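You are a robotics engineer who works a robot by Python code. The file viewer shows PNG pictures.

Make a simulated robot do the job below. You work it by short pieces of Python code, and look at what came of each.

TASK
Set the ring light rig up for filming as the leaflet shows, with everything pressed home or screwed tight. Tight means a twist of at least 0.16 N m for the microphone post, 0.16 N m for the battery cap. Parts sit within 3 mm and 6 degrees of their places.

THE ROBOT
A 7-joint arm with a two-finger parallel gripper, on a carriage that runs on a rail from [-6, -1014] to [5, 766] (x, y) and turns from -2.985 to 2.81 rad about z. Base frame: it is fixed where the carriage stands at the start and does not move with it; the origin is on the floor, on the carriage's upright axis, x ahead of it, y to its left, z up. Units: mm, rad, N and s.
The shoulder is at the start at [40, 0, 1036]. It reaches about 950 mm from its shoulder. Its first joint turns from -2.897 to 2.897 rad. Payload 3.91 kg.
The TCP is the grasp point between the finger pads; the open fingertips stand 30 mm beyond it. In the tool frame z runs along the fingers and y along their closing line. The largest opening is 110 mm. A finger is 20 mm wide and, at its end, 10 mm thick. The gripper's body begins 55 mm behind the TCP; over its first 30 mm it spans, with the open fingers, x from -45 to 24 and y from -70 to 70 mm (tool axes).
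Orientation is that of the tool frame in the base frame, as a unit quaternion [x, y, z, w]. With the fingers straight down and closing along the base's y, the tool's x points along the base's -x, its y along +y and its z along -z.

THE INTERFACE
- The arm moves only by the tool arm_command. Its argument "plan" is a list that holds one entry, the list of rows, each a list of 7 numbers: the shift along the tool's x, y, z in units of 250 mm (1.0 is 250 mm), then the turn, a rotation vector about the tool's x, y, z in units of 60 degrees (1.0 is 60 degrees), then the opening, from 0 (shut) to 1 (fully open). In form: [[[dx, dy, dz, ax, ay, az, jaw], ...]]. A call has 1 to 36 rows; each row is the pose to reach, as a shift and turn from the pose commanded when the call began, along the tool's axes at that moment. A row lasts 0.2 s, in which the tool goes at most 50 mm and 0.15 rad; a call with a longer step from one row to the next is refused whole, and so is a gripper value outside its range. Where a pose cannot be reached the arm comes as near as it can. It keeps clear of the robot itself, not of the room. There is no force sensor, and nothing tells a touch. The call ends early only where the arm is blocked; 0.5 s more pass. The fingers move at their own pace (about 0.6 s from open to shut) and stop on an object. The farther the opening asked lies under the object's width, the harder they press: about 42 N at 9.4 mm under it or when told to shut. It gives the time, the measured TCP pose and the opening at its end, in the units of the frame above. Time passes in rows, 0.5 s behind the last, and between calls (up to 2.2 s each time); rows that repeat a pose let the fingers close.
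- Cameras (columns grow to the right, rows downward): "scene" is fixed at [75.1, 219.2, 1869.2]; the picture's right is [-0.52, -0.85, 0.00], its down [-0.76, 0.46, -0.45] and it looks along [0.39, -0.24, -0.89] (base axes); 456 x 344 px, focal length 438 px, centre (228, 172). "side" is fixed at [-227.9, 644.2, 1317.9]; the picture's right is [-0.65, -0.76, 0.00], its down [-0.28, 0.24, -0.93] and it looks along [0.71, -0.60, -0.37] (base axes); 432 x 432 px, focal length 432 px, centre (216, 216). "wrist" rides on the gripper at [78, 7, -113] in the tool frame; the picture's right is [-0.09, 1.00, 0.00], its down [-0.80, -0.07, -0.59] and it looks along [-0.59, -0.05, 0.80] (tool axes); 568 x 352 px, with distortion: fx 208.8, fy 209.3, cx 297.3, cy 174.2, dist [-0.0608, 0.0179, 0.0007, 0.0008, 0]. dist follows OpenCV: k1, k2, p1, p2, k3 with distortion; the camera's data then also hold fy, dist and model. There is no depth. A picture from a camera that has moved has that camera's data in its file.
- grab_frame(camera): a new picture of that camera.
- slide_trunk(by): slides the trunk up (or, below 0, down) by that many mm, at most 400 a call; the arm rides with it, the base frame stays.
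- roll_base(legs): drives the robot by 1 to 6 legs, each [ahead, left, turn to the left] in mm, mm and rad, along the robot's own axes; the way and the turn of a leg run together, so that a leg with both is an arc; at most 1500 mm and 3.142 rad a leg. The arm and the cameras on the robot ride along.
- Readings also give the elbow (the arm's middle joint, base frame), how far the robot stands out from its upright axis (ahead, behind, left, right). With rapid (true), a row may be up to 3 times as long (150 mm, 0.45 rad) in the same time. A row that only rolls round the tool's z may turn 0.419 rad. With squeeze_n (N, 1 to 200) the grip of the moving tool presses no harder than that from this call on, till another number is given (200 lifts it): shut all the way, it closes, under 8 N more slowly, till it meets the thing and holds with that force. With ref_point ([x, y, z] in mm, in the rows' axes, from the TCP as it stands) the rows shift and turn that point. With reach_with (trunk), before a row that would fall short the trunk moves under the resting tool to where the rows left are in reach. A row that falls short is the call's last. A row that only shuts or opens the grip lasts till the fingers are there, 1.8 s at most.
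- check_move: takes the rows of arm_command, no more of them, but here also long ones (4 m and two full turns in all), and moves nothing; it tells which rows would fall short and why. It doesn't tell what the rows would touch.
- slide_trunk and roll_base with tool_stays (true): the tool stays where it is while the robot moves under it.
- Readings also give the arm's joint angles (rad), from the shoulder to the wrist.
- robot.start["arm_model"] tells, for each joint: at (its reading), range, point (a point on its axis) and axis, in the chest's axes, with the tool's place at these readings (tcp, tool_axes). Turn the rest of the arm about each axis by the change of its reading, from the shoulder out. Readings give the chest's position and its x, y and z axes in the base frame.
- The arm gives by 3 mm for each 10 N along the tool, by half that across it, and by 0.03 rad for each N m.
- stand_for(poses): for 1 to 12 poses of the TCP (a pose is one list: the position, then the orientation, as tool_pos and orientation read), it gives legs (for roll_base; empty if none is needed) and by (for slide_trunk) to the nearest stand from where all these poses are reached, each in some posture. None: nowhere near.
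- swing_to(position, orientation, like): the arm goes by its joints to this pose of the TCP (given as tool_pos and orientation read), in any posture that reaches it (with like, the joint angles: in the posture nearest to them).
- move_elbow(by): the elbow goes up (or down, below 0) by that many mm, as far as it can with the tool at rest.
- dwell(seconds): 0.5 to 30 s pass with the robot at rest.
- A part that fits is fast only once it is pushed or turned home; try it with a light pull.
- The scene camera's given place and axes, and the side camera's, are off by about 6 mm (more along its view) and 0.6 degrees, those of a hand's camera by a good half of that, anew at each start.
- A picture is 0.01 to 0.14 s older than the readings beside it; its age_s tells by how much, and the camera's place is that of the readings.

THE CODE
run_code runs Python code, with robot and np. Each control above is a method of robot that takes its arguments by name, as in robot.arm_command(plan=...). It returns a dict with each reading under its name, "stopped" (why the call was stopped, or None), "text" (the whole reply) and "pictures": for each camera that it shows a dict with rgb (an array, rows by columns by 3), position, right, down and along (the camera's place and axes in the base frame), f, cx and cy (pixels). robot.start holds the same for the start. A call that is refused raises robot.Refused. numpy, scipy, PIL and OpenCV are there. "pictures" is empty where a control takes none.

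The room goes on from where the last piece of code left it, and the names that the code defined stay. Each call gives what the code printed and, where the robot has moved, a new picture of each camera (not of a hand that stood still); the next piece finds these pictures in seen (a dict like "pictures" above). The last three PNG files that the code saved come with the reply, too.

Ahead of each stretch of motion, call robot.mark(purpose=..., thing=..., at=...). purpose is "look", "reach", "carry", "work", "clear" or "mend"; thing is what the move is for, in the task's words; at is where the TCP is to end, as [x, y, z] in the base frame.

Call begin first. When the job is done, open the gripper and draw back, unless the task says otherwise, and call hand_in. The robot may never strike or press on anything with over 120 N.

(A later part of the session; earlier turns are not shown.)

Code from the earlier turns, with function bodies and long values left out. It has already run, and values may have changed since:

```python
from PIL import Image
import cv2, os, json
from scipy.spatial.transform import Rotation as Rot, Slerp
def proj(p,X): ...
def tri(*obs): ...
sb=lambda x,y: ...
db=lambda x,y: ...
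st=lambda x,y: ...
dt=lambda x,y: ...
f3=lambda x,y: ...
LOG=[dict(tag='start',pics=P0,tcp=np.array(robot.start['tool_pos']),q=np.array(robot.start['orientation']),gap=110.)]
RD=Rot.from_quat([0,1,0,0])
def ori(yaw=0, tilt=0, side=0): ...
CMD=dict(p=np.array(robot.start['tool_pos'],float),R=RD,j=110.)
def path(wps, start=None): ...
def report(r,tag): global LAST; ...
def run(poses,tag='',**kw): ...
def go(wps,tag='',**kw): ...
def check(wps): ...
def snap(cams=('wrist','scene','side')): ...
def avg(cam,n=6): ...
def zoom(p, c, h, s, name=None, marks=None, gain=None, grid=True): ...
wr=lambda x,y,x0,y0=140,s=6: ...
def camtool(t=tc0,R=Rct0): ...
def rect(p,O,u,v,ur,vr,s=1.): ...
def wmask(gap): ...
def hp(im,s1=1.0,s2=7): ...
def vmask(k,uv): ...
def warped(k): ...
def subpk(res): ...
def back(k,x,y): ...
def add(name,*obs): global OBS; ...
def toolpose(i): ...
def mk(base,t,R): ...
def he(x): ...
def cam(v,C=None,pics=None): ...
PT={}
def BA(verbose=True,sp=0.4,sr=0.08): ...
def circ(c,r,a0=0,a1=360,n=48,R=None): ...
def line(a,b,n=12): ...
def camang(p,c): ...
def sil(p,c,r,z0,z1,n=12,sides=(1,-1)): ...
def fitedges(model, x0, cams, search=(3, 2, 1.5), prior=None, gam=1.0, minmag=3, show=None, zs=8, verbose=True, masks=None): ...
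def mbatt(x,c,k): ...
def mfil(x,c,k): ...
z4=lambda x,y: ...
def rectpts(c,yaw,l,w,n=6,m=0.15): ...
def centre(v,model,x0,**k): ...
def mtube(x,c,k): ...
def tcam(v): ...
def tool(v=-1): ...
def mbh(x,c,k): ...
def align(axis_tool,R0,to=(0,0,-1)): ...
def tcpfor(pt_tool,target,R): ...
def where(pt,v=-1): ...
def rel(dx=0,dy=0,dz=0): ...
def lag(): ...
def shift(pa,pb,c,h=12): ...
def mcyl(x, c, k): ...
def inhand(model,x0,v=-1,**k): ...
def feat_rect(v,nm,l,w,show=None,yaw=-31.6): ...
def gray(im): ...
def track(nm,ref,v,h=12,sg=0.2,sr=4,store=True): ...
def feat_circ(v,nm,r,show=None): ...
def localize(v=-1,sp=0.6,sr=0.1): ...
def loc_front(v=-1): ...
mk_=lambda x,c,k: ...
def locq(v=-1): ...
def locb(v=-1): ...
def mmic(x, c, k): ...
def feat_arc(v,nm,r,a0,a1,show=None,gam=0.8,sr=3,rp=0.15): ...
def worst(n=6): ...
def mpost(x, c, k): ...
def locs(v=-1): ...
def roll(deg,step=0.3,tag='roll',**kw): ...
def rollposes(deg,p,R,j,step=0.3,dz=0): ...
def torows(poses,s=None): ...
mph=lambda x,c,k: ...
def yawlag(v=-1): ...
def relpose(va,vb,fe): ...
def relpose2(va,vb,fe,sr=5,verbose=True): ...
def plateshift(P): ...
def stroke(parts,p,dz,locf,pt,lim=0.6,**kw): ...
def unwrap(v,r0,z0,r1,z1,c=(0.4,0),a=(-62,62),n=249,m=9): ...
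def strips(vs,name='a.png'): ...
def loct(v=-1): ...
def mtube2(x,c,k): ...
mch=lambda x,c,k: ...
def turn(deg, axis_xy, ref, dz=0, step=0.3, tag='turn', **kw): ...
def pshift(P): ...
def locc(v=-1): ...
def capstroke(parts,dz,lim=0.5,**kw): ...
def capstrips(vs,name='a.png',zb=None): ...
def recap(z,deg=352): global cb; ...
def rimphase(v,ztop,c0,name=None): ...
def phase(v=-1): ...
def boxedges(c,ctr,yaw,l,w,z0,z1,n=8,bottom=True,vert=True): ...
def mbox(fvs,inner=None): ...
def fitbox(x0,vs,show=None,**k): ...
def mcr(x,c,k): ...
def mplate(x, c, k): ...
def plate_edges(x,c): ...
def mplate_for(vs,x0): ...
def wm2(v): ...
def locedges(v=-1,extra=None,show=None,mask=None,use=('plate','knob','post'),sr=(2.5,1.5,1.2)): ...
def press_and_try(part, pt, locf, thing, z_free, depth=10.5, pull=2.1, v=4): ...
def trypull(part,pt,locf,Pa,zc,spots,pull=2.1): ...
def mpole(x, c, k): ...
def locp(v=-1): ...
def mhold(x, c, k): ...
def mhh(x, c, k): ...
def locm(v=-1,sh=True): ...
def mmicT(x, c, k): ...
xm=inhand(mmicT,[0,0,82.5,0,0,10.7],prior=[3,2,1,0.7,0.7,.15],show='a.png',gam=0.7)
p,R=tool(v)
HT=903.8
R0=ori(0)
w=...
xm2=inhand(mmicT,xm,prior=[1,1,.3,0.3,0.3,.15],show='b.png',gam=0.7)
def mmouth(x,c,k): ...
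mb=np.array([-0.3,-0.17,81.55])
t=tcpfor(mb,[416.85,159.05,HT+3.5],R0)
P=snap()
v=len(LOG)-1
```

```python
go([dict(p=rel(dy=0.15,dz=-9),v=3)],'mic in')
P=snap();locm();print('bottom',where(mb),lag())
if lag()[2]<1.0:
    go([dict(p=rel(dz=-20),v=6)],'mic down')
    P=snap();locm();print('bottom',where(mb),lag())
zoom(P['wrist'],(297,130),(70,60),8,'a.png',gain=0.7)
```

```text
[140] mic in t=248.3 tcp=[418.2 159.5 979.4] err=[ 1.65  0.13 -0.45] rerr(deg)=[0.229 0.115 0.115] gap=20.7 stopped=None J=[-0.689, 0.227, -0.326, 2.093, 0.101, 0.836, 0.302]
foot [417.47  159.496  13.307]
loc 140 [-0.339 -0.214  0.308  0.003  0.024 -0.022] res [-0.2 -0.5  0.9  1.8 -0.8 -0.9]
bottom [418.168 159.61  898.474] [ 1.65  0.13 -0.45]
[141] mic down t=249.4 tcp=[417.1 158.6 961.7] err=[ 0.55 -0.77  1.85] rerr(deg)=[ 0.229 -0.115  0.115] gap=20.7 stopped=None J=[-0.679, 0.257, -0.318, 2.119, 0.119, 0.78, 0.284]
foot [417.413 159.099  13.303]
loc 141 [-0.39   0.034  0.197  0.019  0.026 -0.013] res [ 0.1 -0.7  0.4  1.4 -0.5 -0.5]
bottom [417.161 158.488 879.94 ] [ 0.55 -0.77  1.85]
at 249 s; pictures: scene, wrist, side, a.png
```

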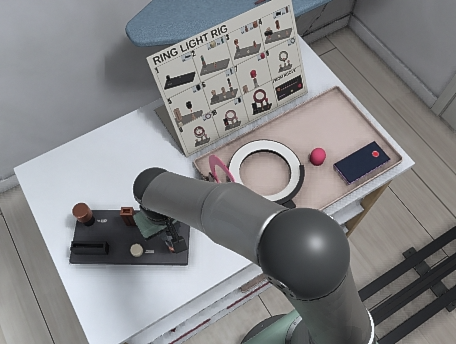

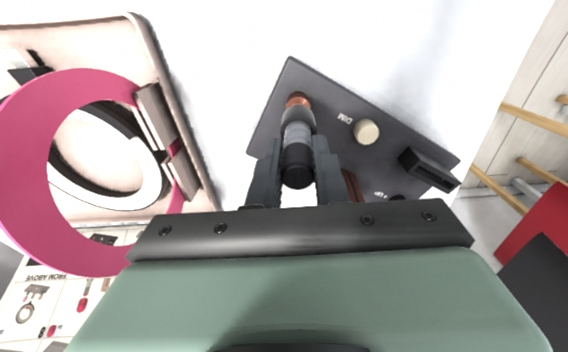

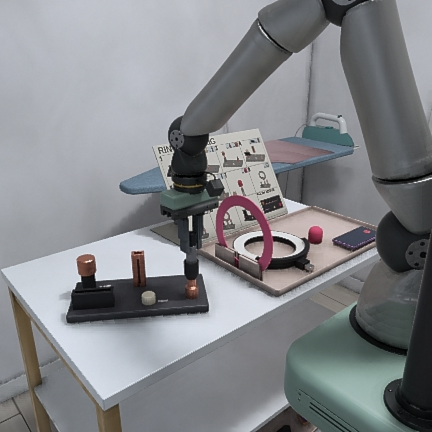

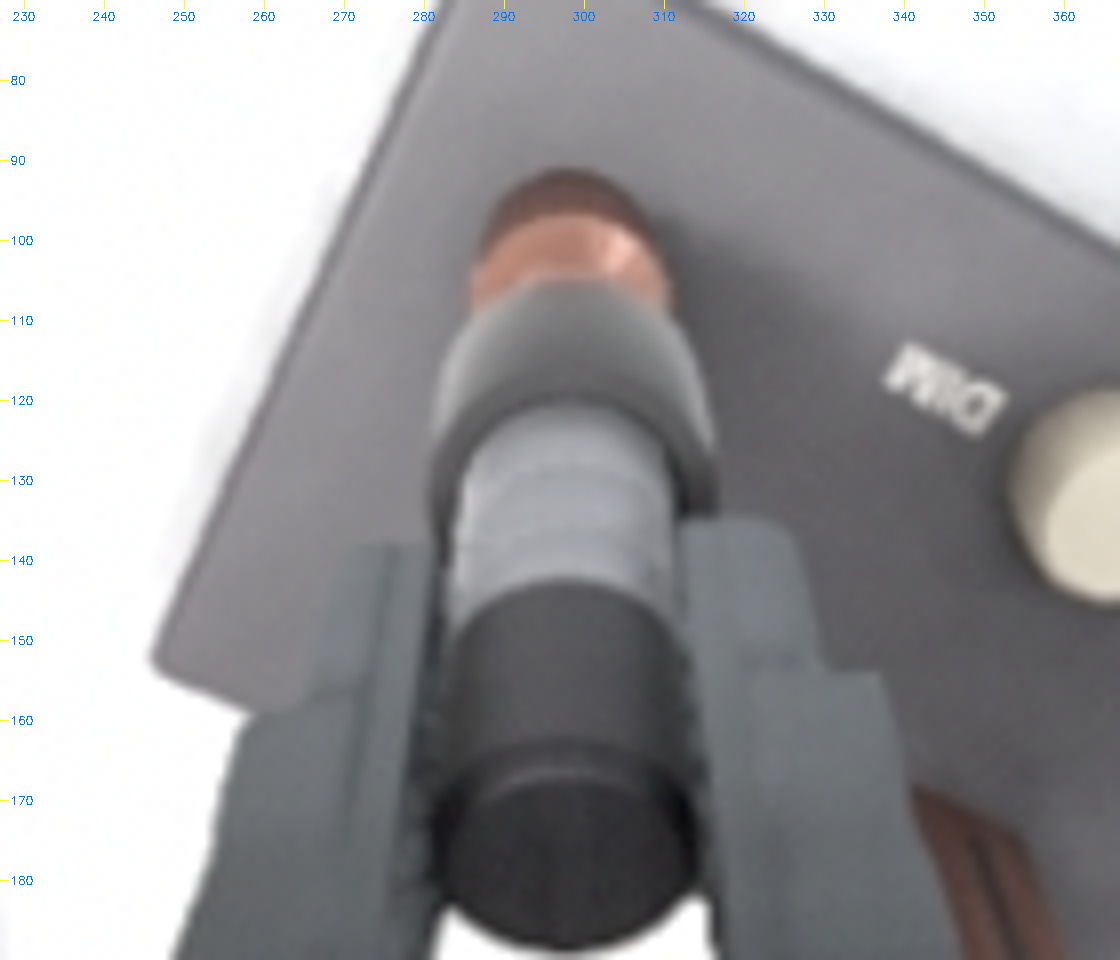

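```python
Pa,zc=press_and_try('mic',mb,locm,'microphone',878.5+81.55)
print('slip in hand',shift(LOG[141]['pics']['wrist'],Pa['wrist'],(298,165),(16,25)))
zoom(Pa['wrist'],(297,130),(70,60),8,'a.png',gain=0.7)
```

```text
[142] mic press t=250.3 tcp=[416.9 158.9 961.5] err=[ 0.35 -0.47 11.95] rerr(deg)=[0.    0.229 0.115] gap=20.7 stopped=None J=[-0.679, 0.265, -0.316, 2.11, 0.119, 0.787, 0.288]
foot [416.078 158.715  13.304]
loc 142 [ 0.574  0.33   0.644  0.047 -0.039 -0.028] res [ 0.2 -0.2  0.4  1.4 -0.3 -0.3]
   pressed [417.323 158.74  879.649] lag 11.6
slip in hand [0.053 0.048 0.999]
at 250 s; pictures: scene, wrist, side, a.png
```

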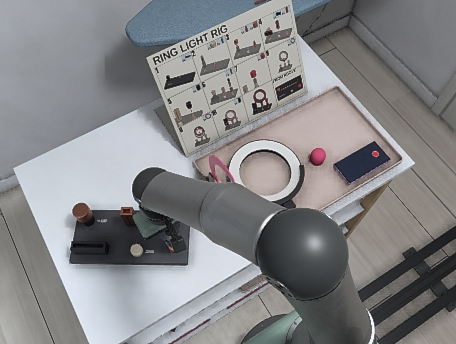

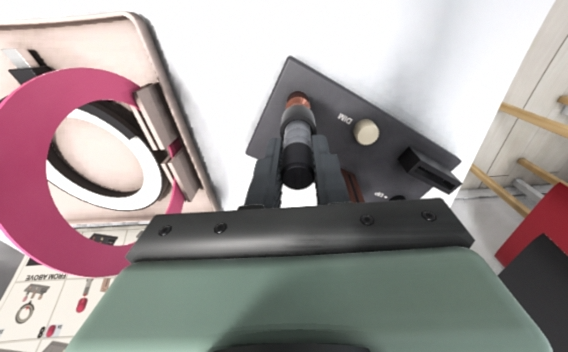

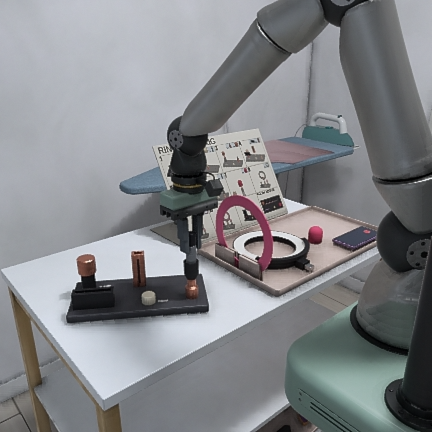

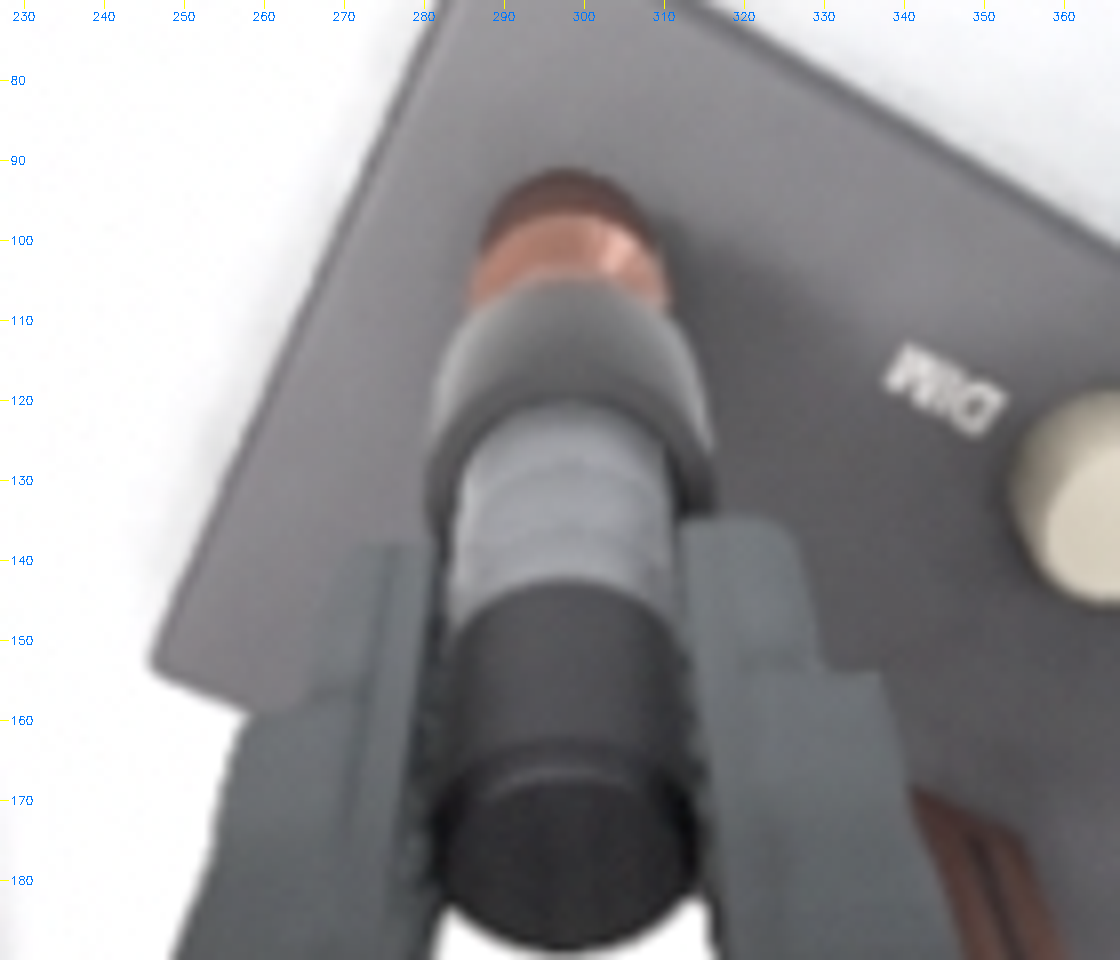

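```python
P=trypull('mic',mb,locm,Pa,zc,[((366,131),16),((298,165),(16,25)),((298,98),(14,9))],pull=2.0)
print(lag())
```

```text
[143] mic pull t=251.3 tcp=[416.  158.5 960.9] err=[-0.55  -0.87  -2.299] rerr(deg)=[0.229 0.115 0.229] gap=20.7 stopped=None J=[-0.679, 0.255, -0.316, 2.115, 0.115, 0.785, 0.29]
foot [415.99  159.21   13.301]
loc 143 [ 0.782 -0.1    0.639  0.026 -0.048 -0.061] res [ 0.3  0.1 -0.   1.9 -0.4 -0.8]
   pulled [417.401 159.098 880.143] rise 0.49 [array([-0.588, -0.383]), array([0.001, 0.005]), array([-0.2  , -0.124])]
[-0.55  -0.87  -2.299]
at 251 s; pictures: scene, wrist, side
```

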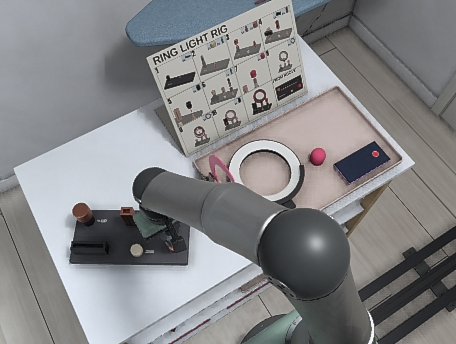

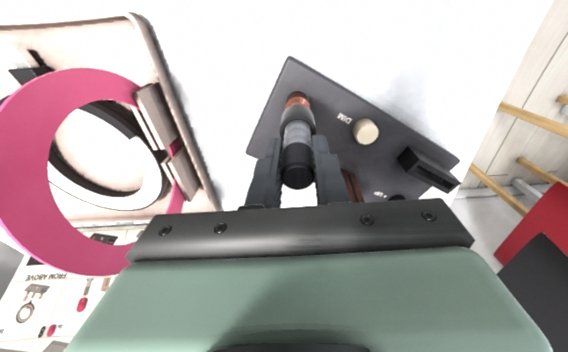

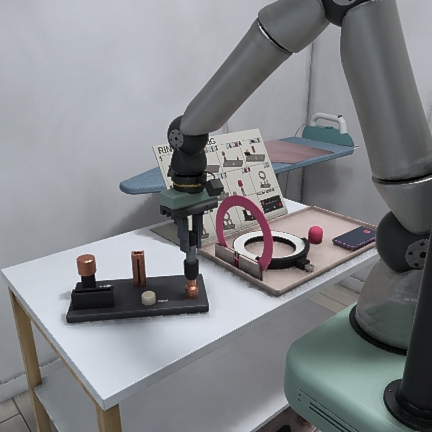

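```python
for a,b in [(141,142),(142,143),(141,143),(132,133),(131,132)]:
    A,B=LOG[a]['pics'],LOG[b]['pics']
    print(a,b,'rim',shift(A['wrist'],B['wrist'],(298,119),(13,5)),'holder low',shift(A['wrist'],B['wrist'],(298,106),(11,4)),'foot',shift(A['wrist'],B['wrist'],(298,94),(12,5)))
    yy=205 if a>140 else 228
    print('    side hand',shift(A['side'],B['side'],(188,yy),(24,14)),'fingers',shift(A['side'],B['side'],(190,yy+32),(14,16)),'holder',shift(A['side'],B['side'],(191,276),(10,10)),'plate',shift(A['side'],B['side'],(140,300),(40,20)))
c=cam('D');print(proj(c,np.array([417,159,1031.]))-proj(c,np.array([417,159,1030.])))
c=cam(143);print(proj(c,np.array([405.2,159,HT-1]))-proj(c,np.array([405.2,159,HT])),proj(c,np.array([405.2,159,HT])))
```

```text
141 142 rim [-0.25   0.048  0.998] holder low [-0.217 -0.013  0.993] foot [-0.219  0.056  0.998]
    side hand [-0.549  0.105  0.996] fingers [-0.333  0.025  0.993] holder [-0.074  0.009  0.999] plate [-0.023 -0.026  1.   ]
142 143 rim [-0.189 -0.433  0.996] holder low [-0.232 -0.183  0.992] foot [-0.134 -0.085  0.994]
    side hand [ 0.133 -0.405  0.996] fingers [ 0.069 -0.347  0.996] holder [ 0.076 -0.044  0.999] plate [-0.008  0.03   1.   ]
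141 143 rim [-0.463 -0.417  0.993] holder low [-0.392 -0.145  0.989] foot [-0.341 -0.032  0.991]
    side hand [-0.428 -0.338  0.996] fingers [-0.276 -0.307  0.993] holder [-0.005 -0.021  1.   ] plate [-0.032  0.003  1.   ]
132 133 rim [ 0.069 -0.025  0.996] holder low [0.067 0.124 0.999] foot [-0.188  0.043  0.991]
    side hand [-0.12  -0.059  0.998] fingers [-0.043 -0.039  0.999] holder [ 0.014 -0.005  0.999] plate [-0.005 -0.01   1.   ]
131 132 rim [-0.008  0.369  0.994] holder low [-0.057  0.3    0.999] foot [-0.195  0.031  0.99 ]
    side hand [0.013 0.599 0.993] fingers [-0.015  0.458  0.992] holder [0.015 0.312 0.987] plate [0.014 0.012 1.   ]
[-0.013 -0.474]
[ 0.001 -0.444] [296.483 119.249]
at 251 s; pictures: none, as the robot has not moved
```

```python
go([dict(p=rel(dz=1.2),v=6)],'mic pull2')
P=snap()
def cmp(a,b,yy=205):
    A,B=LOG[a]['pics'],LOG[b]['pics']
    print(a,b,'rim',shift(A['wrist'],B['wrist'],(298,119),(13,5)),'holder low',shift(A['wrist'],B['wrist'],(298,106),(11,4)),'foot',shift(A['wrist'],B['wrist'],(298,94),(12,5)))
    print('    side hand',shift(A['side'],B['side'],(188,yy),(24,14)),'fingers',shift(A['side'],B['side'],(190,yy+32),(14,16)),'holder',shift(A['side'],B['side'],(191,276),(10,10)))
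cmp(143,144);cmp(142,144);print(lag())
```

```text
[144] mic pull2 t=251.8 tcp=[417.2 158.4 964.5] err=[ 0.65  -0.97   0.101] rerr(deg)=[0.229 0.    0.229] gap=20.7 stopped=None J=[-0.679, 0.251, -0.316, 2.114, 0.113, 0.792, 0.291]
143 144 rim [-0.062 -1.047  0.998] holder low [-0.16  -0.584  0.988] foot [ 0.042 -0.687  0.994]
    side hand [ 0.006 -0.872  0.992] fingers [-0.035 -0.721  0.992] holder [-0.002  0.007  1.   ]
142 144 rim [-0.25  -1.474  0.995] holder low [-0.323 -0.758  0.985] foot [-0.086 -0.758  0.994]
    side hand [ 0.169 -1.338  0.988] fingers [ 0.027 -1.024  0.983] holder [ 0.073 -0.032  0.999]
[ 0.65  -0.97   0.101]
at 252 s; pictures: scene, wrist, side
```

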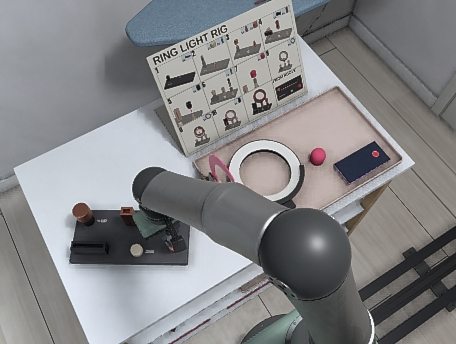

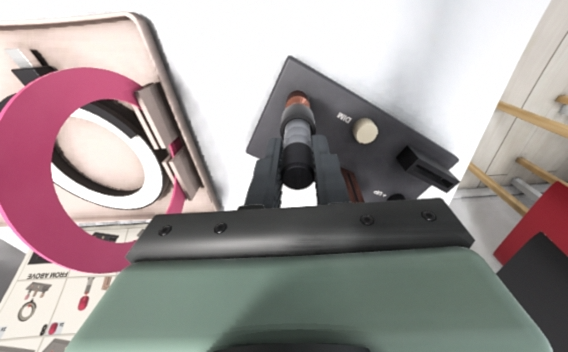

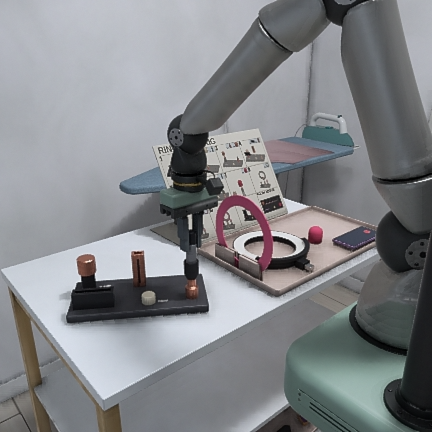

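```python
t=[]
H=PT['holder'];print(H)
for v in [44,76,125,115]:
    c=cam(v);uv=proj(c,H-[0,0,10])
    t.append(zoom(c,uv,28,12,gain=0.55,marks=[proj(c,circ(H,11.65,0,360,37)),proj(c,circ(H-[0,0,24.2],11.65,0,360,37)),proj(c,circ(H-[0,0,28],11.65,0,360,37))]))
Image.fromarray(np.vstack([np.hstack(t[:2]),np.hstack(t[2:])])).save('a.png')
for i,l in enumerate(LOG):
    if any(k in l.get('tag','') for k in ['press','pull','down',' in']): print(i,l['tag'],np.round(tool(i)[0],2) if l.get('pics') and 'wrist' in l['pics'] else None,[ (k,np.round(l[k],1)) for k in l if k in('cmd',)] )
print(LOG[140].keys())
```

```text
[ 510.158 -434.534  842.984]
Traceback (most recent call last):
  File "code137", line 8, in <module>
    if any(k in l.get('tag','') for k in ['press','pull','down',' in']): print(i,l['tag'],np.round(tool(i)[0],2) if l.get('pics') and 'wrist' in l['pics'] else None,[ (k,np.round(l[k],1)) for k in l if k in('cmd',)] )
                                                                                                                                                                          ~~~~~~~~^^^^^^^^
TypeError: unsupported operand type(s) for *: 'dict' and 'float'
at 252 s; pictures: a.png
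```

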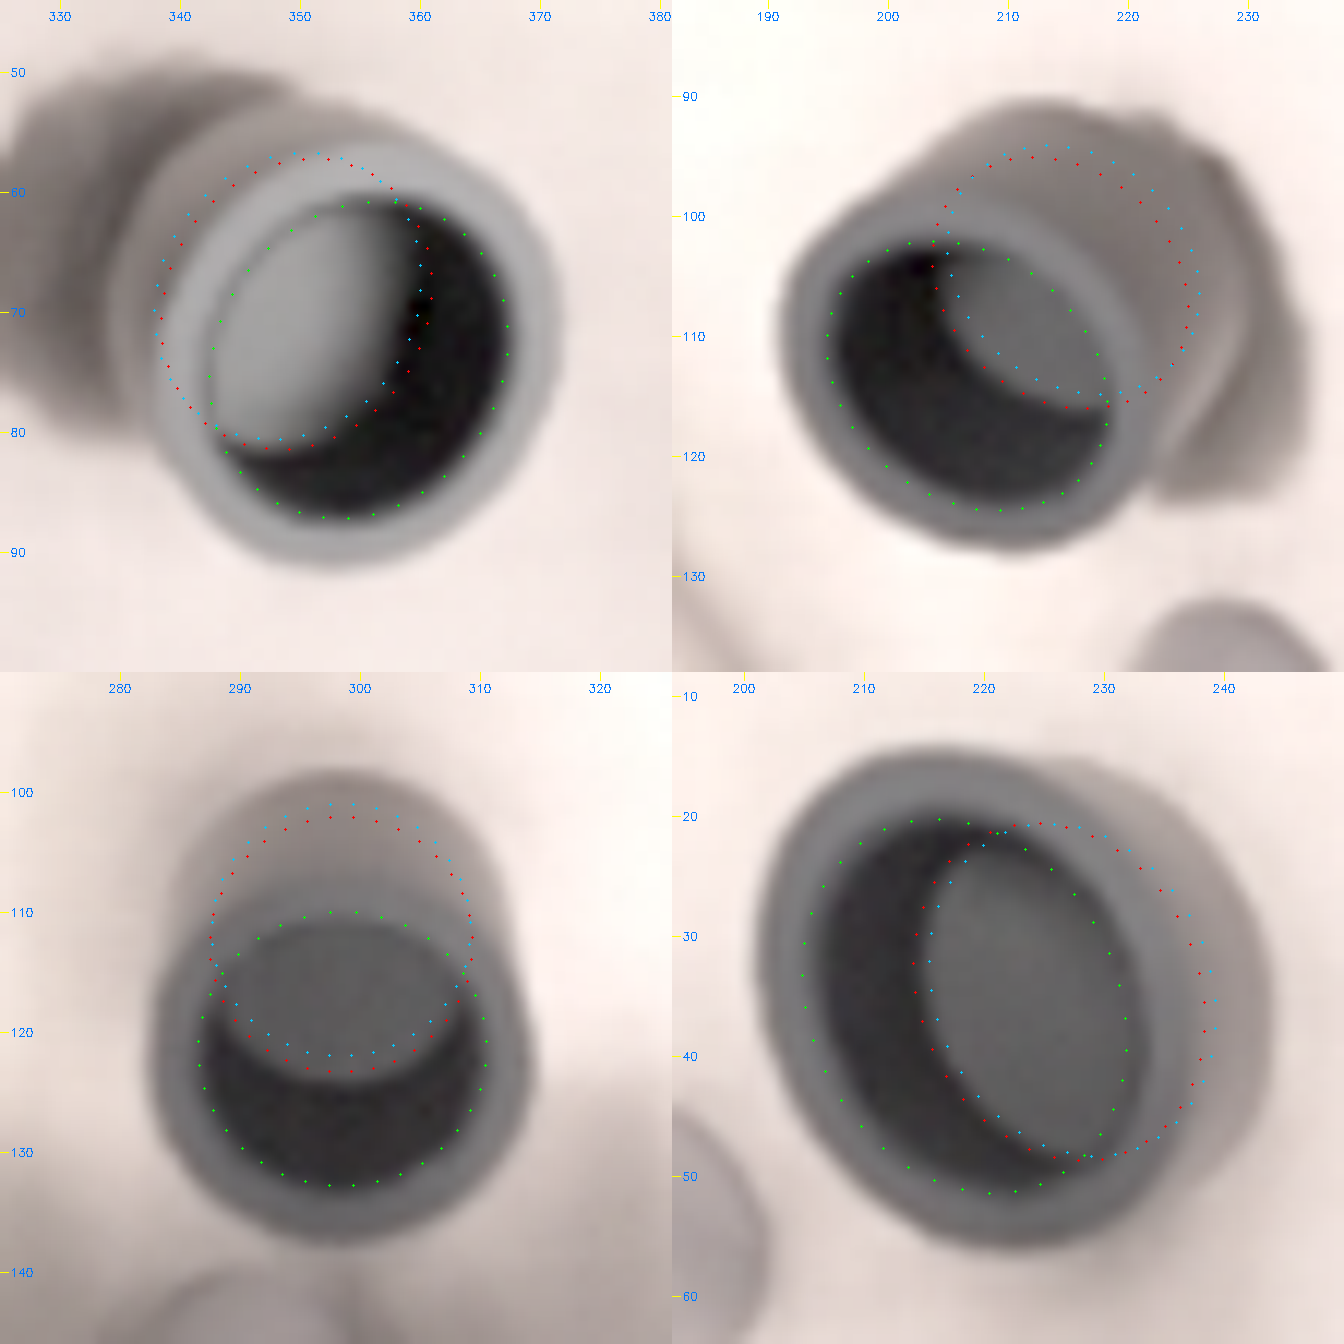

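```python
print(LOG[140].keys())
for i,l in enumerate(LOG):
    if (8<=i<=43 or 108<=i<=144) and 'cmd' in l:
        has=l.get('pics') and 'wrist' in l['pics']
        z=tool(i)[0][2] if has else np.nan
        r=l['r'] if 'r' in l else None
        print(i,l['tag'],'cmd',round(l['cmd']['p'][2],2),'loc',round(z,2),'lag',round(z-l['cmd']['p'][2],2))
```

```text
dict_keys(['tag', 'pics', 'tcp', 'q', 'gap', 'cmd', 'joints', 'chest', 'tp'])
8 tube mouth cmd 956.01 loc 955.92 lag -0.09
9 batt in 1 cmd 946.01 loc nan lag nan
10 batt in 2 cmd 907.01 loc 906.27 lag -0.74
11 batt press cmd 900.01 loc 905.05 lag 5.04
12 batt pull cmd 909.51 loc 909.36 lag -0.14
13 batt press2 cmd 895.01 loc 904.83 lag 9.82
14 batt release cmd 960.0 loc nan lag nan
15 knob hover cmd 900.0 loc 901.11 lag 1.11
16 knob pre cmd 838.0 loc 837.88 lag -0.12
17 knob grip cmd 838.0 loc 837.89 lag -0.11
18 knob way cmd 915.0 loc 914.01 lag -0.99
19 pin hover cmd 876.21 loc 876.68 lag 0.47
20 pin tip cmd 866.21 loc 866.26 lag 0.05
21 knob on cmd 859.21 loc 857.62 lag -1.59
22 knob press cmd 850.21 loc 855.36 lag 5.16
23 knob press2 cmd 844.21 loc 855.3 lag 11.09
24 knob pull cmd 857.41 loc 855.38 lag -2.02
25 knob pull2 cmd 858.91 loc 857.91 lag -0.99
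26 knob again cmd 857.91 loc 864.43 lag 6.52
27 knob again2 cmd 858.91 loc 859.22 lag 0.31
28 knob seat cmd 854.41 loc 855.64 lag 1.23
29 knob press3 cmd 854.41 loc 855.18 lag 0.78
30 knob slip pull cmd 859.41 loc 855.32 lag -4.09
31 knob slip pull2 cmd 863.41 loc 861.93 lag -1.48
32 knob clear cmd 871.41 loc 870.3 lag -1.1
33 knob on3 cmd 861.0 loc 859.76 lag -1.24
34 knob press4 cmd 847.0 loc 857.28 lag 10.28
35 knob pull3 cmd 859.11 loc 857.18 lag -1.93
36 knob release cmd 900.0 loc nan lag nan
37 batt again cmd 905.5 loc 904.99 lag -0.51
38 batt regrip cmd 905.5 loc 905.48 lag -0.02
39 batt light pull cmd 907.7 loc 907.47 lag -0.23
40 batt out-in cmd 947.0 loc nan lag nan
41 batt press3 cmd 895.0 loc 905.16 lag 10.16
42 batt light pull2 cmd 907.19 loc 905.58 lag -1.6
43 batt release2 cmd 960.0 loc nan lag nan
108 rail hover cmd 925.0 loc 926.16 lag 1.16
109 rail tip cmd 869.9 loc 869.38 lag -0.52
110 rail on cmd 863.4 loc 866.01 lag 2.6
111 rail on2 cmd 859.4 loc 858.95 lag -0.45
112 cradle press cmd 847.7 loc 857.81 lag 10.11
113 cradle pull cmd 859.91 loc 857.97 lag -1.95
114 cradle release cmd 930.0 loc nan lag nan
115 pole hover cmd 945.0 loc 944.09 lag -0.91
116 pole pre cmd 882.5 loc 879.68 lag -2.82
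117 pole grip cmd 882.5 loc 880.2 lag -2.3
118 tab hover cmd 974.7 loc 972.79 lag -1.91
119 tab tip cmd 917.6 loc 917.53 lag -0.07
120 tab on cmd 909.1 loc 908.11 lag -0.99
121 tab down cmd 897.3 loc 896.86 lag -0.44
122 pole press cmd 885.7 loc 895.82 lag 10.12
123 pole pull cmd 897.92 loc 895.8 lag -2.11
124 pole release cmd 959.92 loc nan lag nan
125 holder hover cmd 925.0 loc 924.47 lag -0.53
126 holder pre cmd 850.0 loc 849.63 lag -0.37
127 holder grip cmd 850.0 loc 849.92 lag -0.08
128 pin2 hover cmd 975.0 loc 973.87 lag -1.13
129 pin2 tip cmd 923.1 loc 921.75 lag -1.35
130 pin2 on cmd 916.6 loc 917.35 lag 0.75
131 pin2 down cmd 910.1 loc 912.19 lag 2.09
132 holder press cmd 900.1 loc 910.72 lag 10.62
133 holder pull cmd 912.82 loc 910.83 lag -1.99
134 holder release cmd 911.32 loc nan lag nan
135 mic hover cmd 942.0 loc 940.65 lag -1.35
136 mic pre cmd 886.0 loc 884.76 lag -1.24
137 mic grip cmd 886.0 loc 884.94 lag -1.06
138 mic over holder cmd 1005.35 loc 1003.28 lag -2.07
139 mic mouth cmd 988.85 loc 987.47 lag -1.38
140 mic in cmd 979.85 loc 980.02 lag 0.17
141 mic down cmd 959.85 loc 961.49 lag 1.64
142 mic press cmd 949.55 loc 961.2 lag 11.65
143 mic pull cmd 963.2 loc 961.69 lag -1.51
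144 mic pull2 cmd 964.4 loc 964.35 lag -0.05
at 252 s; pictures: none, as the robot has not moved
```

```python
robot.mark(purpose='mend',thing='microphone',at=[416.55,159.3,961.2])
go([dict(p=[416.45,159.35,991.5],v=12,hold=1)],'mic clear')
P=snap();v=len(LOG)-1
locm();print('bottom',where(mb),lag(),(tool()[1]*RD.inv()).as_rotvec(degrees=True))
xh=fitedges(mmouth,[416.85,159.05,11.6,15.8],[cam(v)],prior=[2,2,.2,.2],show='b.png',gam=0.7,search=(1.2,1.0))
zoom(P['wrist'],(297,120),(50,40),12,'a.png',gain=0.7)
```

```text
[145] mic clear t=252.8 tcp=[418.4 158.2 990.6] err=[ 1.95 -1.15 -0.9 ] rerr(deg)=[0.229 0.    0.229] gap=20.7 stopped=None J=[-0.684, 0.208, -0.319, 2.084, 0.089, 0.862, 0.311]
foot [416.206 159.276  13.302]
loc 145 [ 0.539 -0.154  0.273  0.005 -0.039 -0.036] res [ 0.4 -0.1 -0.3  1.  -0.3 -0.2]
bottom [417.801 158.328 908.783] [ 1.95 -1.15 -0.9 ] [0.21  0.005 0.185]
fit [416.573 159.092  11.617  15.905] sd [0.219 0.102 0.175 0.103] n [29] med px 0.13
at 253 s; pictures: scene, wrist, side, b.png, a.png
```

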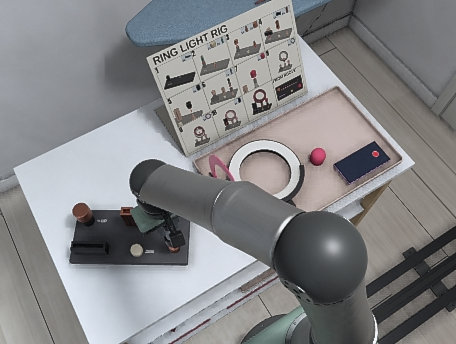

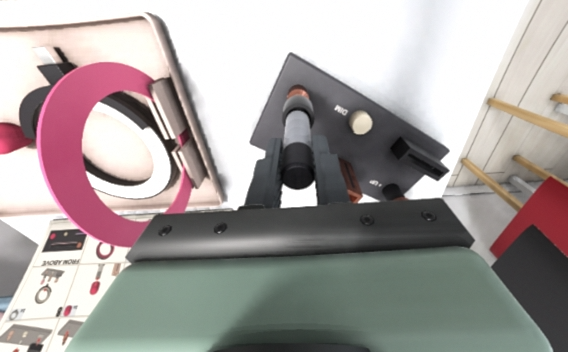

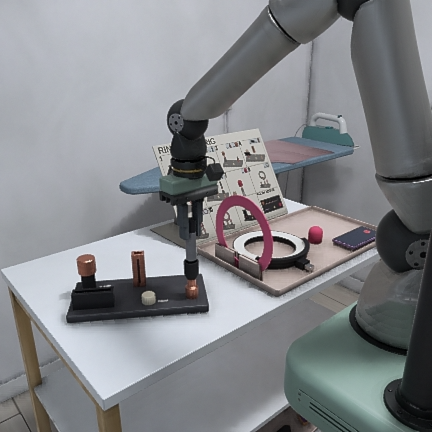

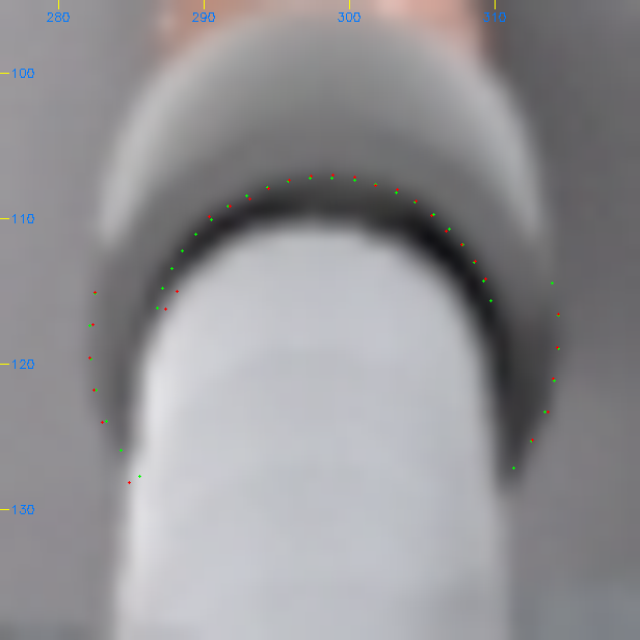

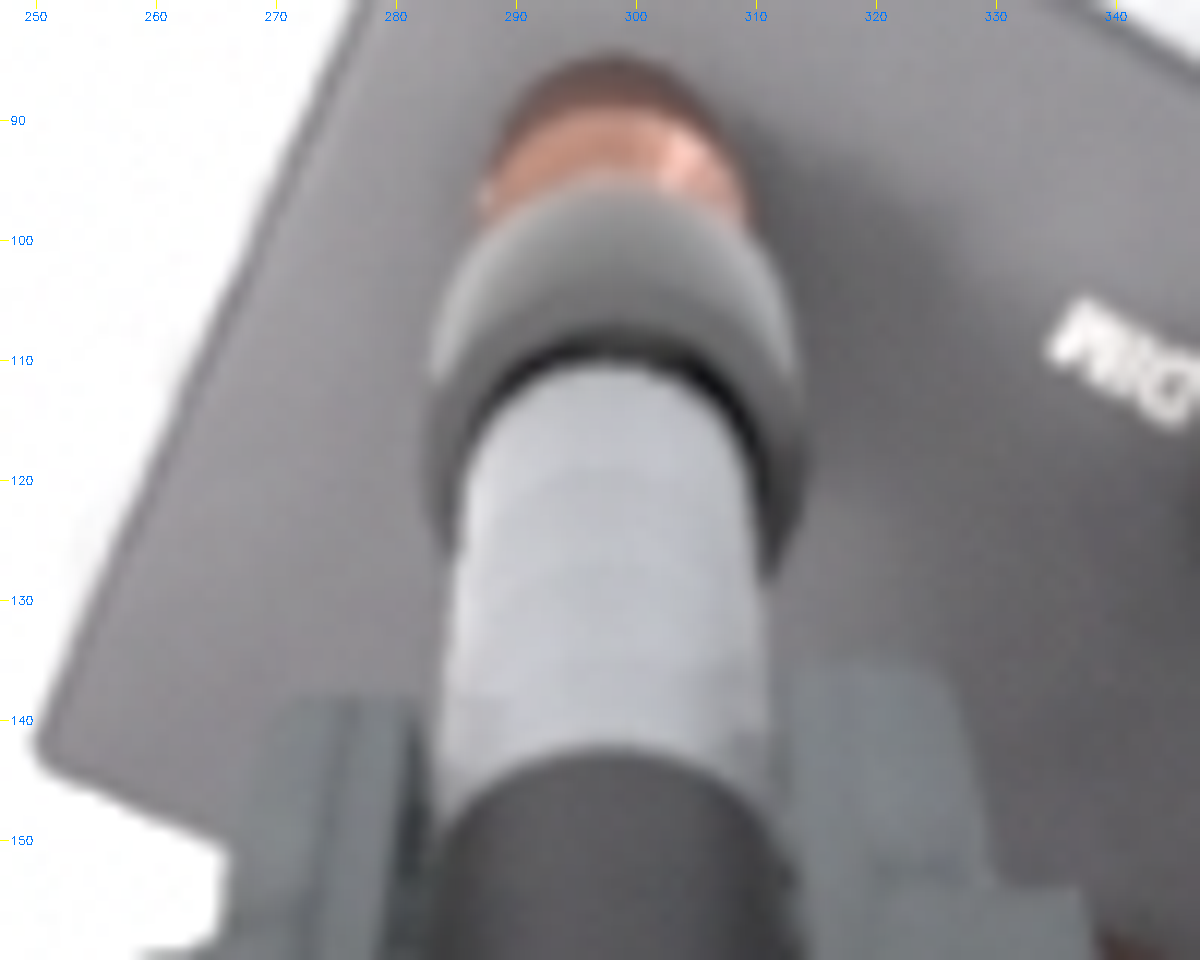

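```python
go([dict(p=rel(dx=-0.8,dy=0.2,dz=-2.5),v=2.5),dict(p=rel(dx=-0.8,dy=0.2,dz=-12),v=3.2)],'mic in2')
P=snap();locm();print('bottom',where(mb),lag())
if where(mb)[2]<900.5:
    go([dict(p=[*CMD['p'][:2],962.5],v=6)],'mic down2')
    P=snap();locm();print('bottom',where(mb),lag(),(tool()[1]*RD.inv()).as_rotvec(degrees=True))
zoom(P['wrist'],(297,120),(50,40),12,'a.png',gain=0.7)
```

```text
[146] mic in2 t=254.2 tcp=[415.6 159.  980.5] err=[-0.05 -0.55  1.  ] rerr(deg)=[0.229 0.    0.229] gap=20.7 stopped=None J=[-0.682, 0.223, -0.316, 2.098, 0.096, 0.833, 0.309]
foot [416.195 159.016  13.304]
loc 146 [ 0.533  0.033  0.435  0.022 -0.04  -0.035] res [-0.1 -0.2  0.3  1.4 -0.2 -0.3]
bottom [416.512 159.487 898.653] [-0.05 -0.55  1.  ]
[147] mic down2 t=255.1 tcp=[417.1 160.4 959.9] err=[ 1.45  0.85 -2.6 ] rerr(deg)=[0.229 0.115 0.229] gap=20.7 stopped=None J=[-0.674, 0.255, -0.309, 2.117, 0.113, 0.784, 0.293]
foot [417.046 159.658  13.301]
loc 147 [ 0.014 -0.391  0.411  0.003 -0.003 -0.045] res [ 0.2 -0.1  0.2  1.7 -0.8 -1.1]
bottom [417.159 159.567 879.343] [ 1.45  0.85 -2.6 ] [0.138 0.087 0.101]
at 255 s; pictures: scene, wrist, side, a.png
```

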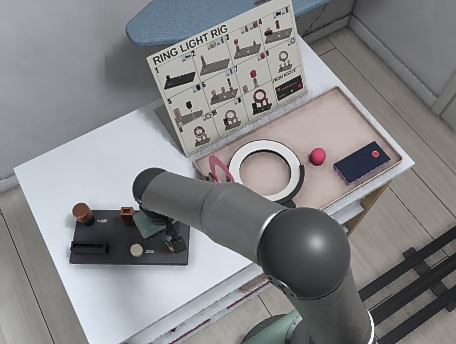

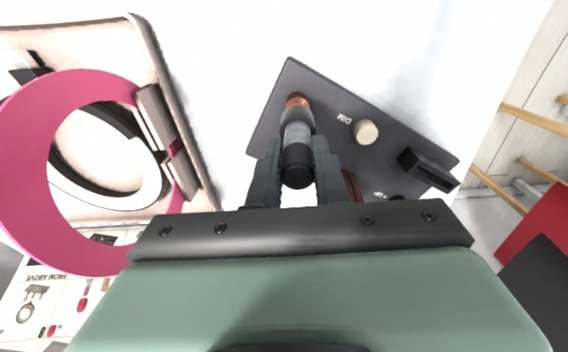

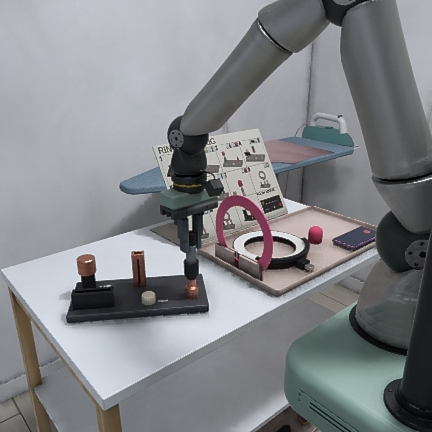

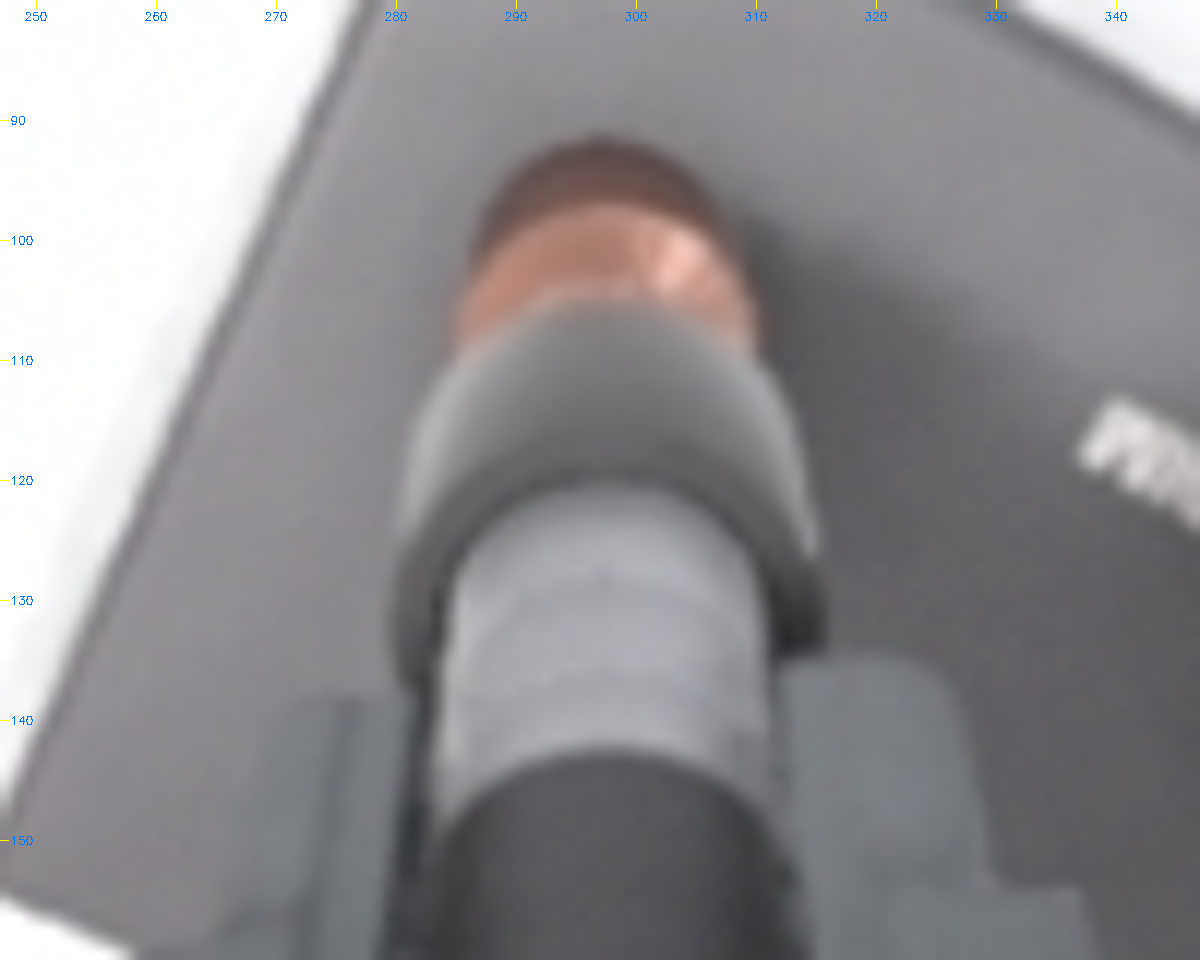

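```python
cmp(142,147)
robot.mark(purpose='work',thing='microphone',at=[416.55,159.3,961.2])
go([dict(p=[416.0,159.3,950.5],v=4,hold=2)],'mic press2')
Pa=snap();locm();zc=tool()[0][2];print('   pressed',where(mb),'lag',round(zc-CMD['p'][2],1))
cmp(147,148);cmp(142,148)
```

```text
142 147 rim [-0.348 -0.32   0.988] holder low [-0.686  0.446  0.992] foot [-0.356  0.332  0.996]
    side hand [ 0.167 -0.321  0.996] fingers [ 0.088 -0.257  0.997] holder [ 0.076 -0.005  0.999]
[148] mic press2 t=256.4 tcp=[416.8 158.3 960.5] err=[ 0.8 -1.  10. ] rerr(deg)=[0.229 0.    0.229] gap=20.7 stopped=None J=[-0.67, 0.262, -0.305, 2.114, 0.117, 0.782, 0.29]
foot [416.848 158.451  13.304]
loc 148 [ 0.048  0.587  0.587  0.069 -0.007 -0.028] res [ 0.5 -0.3  0.4  1.8 -0.5 -0.8]
   pressed [417.236 159.255 879.377] lag 10.4
147 148 rim [0.058 0.275 0.998] holder low [ 0.007 -0.058  0.997] foot [-0.023 -0.129  0.997]
    side hand [-0.018  0.357  0.997] fingers [-0.039  0.331  0.997] holder [-0.047 -0.002  0.999]
142 148 rim [-0.341 -0.039  0.985] holder low [-0.676  0.4    0.991] foot [-0.413  0.223  0.997]
    side hand [0.171 0.018 0.998] fingers [0.068 0.087 0.999] holder [ 0.027 -0.025  1.   ]
at 256 s; pictures: scene, wrist, side
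```

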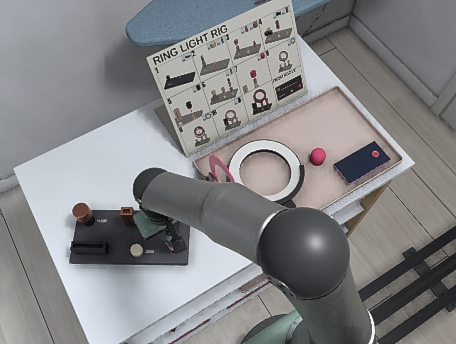

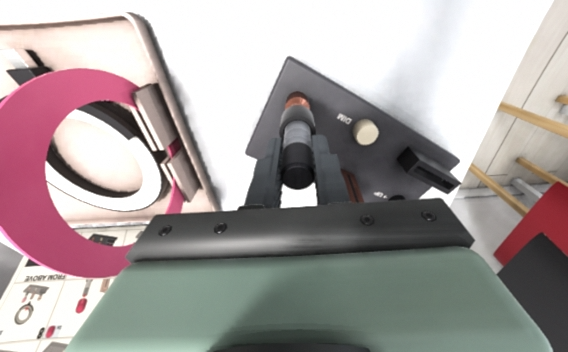

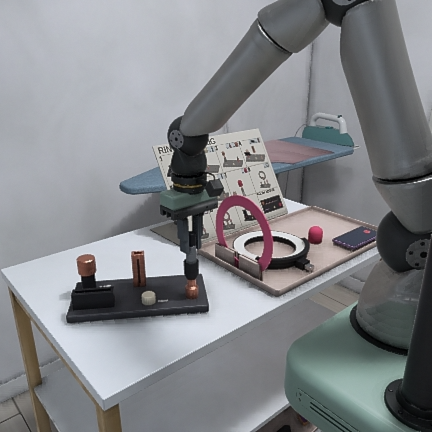

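```python
go([dict(p=[416.0,159.3,960.5],v=5,b=1),dict(p=[416.0,159.3,963.1],v=2.6)],'mic pull3')
P=snap();cmp(148,149);print(lag())
```

```text
[149] mic pull3 t=257.4 tcp=[416.3 160.4 962.5] err=[ 0.3  1.1 -0.6] rerr(deg)=[0.229 0.    0.229] gap=20.7 stopped=None J=[-0.672, 0.251, -0.305, 2.115, 0.11, 0.787, 0.297]
148 149 rim [-0.126 -0.884  0.998] holder low [-0.069 -0.388  0.991] foot [ 0.037 -0.214  0.992]
    side hand [-0.007 -0.838  0.994] fingers [-0.011 -0.64   0.993] holder [ 0.062 -0.009  1.   ]
[ 0.3  1.1 -0.6]
at 257 s; pictures: scene, wrist, side
```

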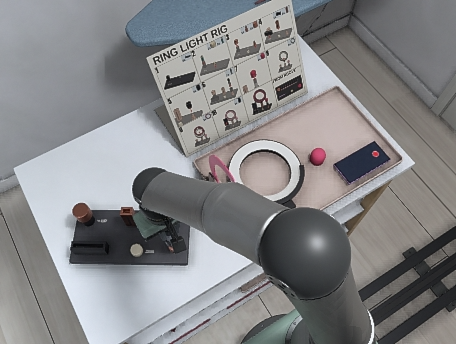

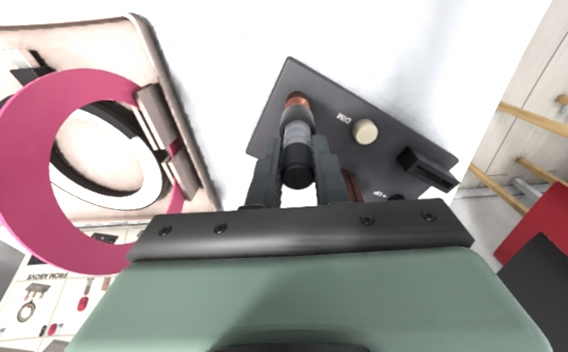

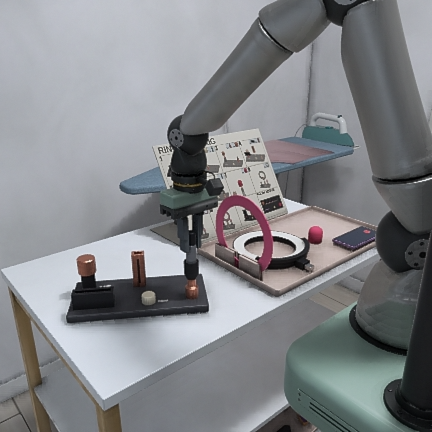

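```python
for i in list(range(22,44)): print(i,LOG[i]['tag'],LOG[i]['gap'],LOG[i]['cmd']['j'],LOG[i]['tcp'])
def warp_leaf(v,yr,zr,s=5):
    c=cam(v);ys=np.arange(yr[0],yr[1],-1/s);sl=np.hypot(1,0.58);zs=np.arange(zr[1],zr[0],-1/s/sl)
    Y,Z=np.meshgrid(ys,zs);X=688.5+0.58*(Z-900);uv=proj(c,np.stack([X,Y,Z],-1).reshape(-1,3)).reshape(Y.shape+(2,))-0.5
    return cv2.remap(c['rgb'],uv[...,0].astype(np.float32),uv[...,1].astype(np.float32),cv2.INTER_CUBIC)
a=warp_leaf(1,(-105,-320),(870,965),7);Image.fromarray(a).save('a.png')
b=np.hstack([warp_leaf(2,(-215,-425),(800,885),7)]);Image.fromarray(b).save('b.png')
t=[]
for v in [2,3,4,76,135,136]:
    c=cam(v);uv=proj(c,np.array([557.1,-447.9,850]));t.append(zoom(c,uv,50,5,gain=0.9))
Image.fromarray(np.vstack([np.hstack(t[:3]),np.hstack(t[3:])])).save('c.png')
```

```text
22 knob press 27.0 0.0 [456.7 242.7 855. ]
23 knob press2 27.0 0.0 [456.7 242.7 854.9]
24 knob pull 27.0 0.0 [456.8 242.7 855. ]
25 knob pull2 27.0 0.0 [458.7 242.  857.8]
26 knob again 27.0 0.0 [458.3 243.4 864.8]
27 knob again2 27.0 0.0 [455.8 242.2 859.2]
28 knob seat 27.0 0.0 [457.2 241.5 854.9]
29 knob press3 27.0 0.0 [458.4 242.7 855.3]
30 knob slip pull 27.9 0.0 [458.5 242.6 855.5]
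31 knob slip pull2 27.8 0.0 [457.6 243.3 862.2]
32 knob clear 26.7 0.0 [458.1 243.1 870.6]
33 knob on3 26.7 0.0 [457.2 241.8 860.9]
34 knob press4 26.7 0.0 [457.7 243.1 857.9]
35 knob pull3 26.7 0.0 [457.8 243.1 857.9]
36 knob release 43.9 44.0 [457.2 241.1 898.5]
37 batt again 40.9 40.0 [596.  311.7 905. ]
38 batt regrip 19.6 0 [595.1 311.8 905.6]
39 batt light pull 19.6 0.0 [595.1 311.3 907.5]
40 batt out-in 19.6 0.0 [597.3 311.9 946.8]
41 batt press3 19.6 0.0 [594.  312.1 904.9]
42 batt light pull2 19.6 0.0 [594.1 312.2 905.1]
43 batt release2 41.7 42.0 [596.5 310.3 959.4]
at 257 s; pictures: a.png, b.png, c.png
```

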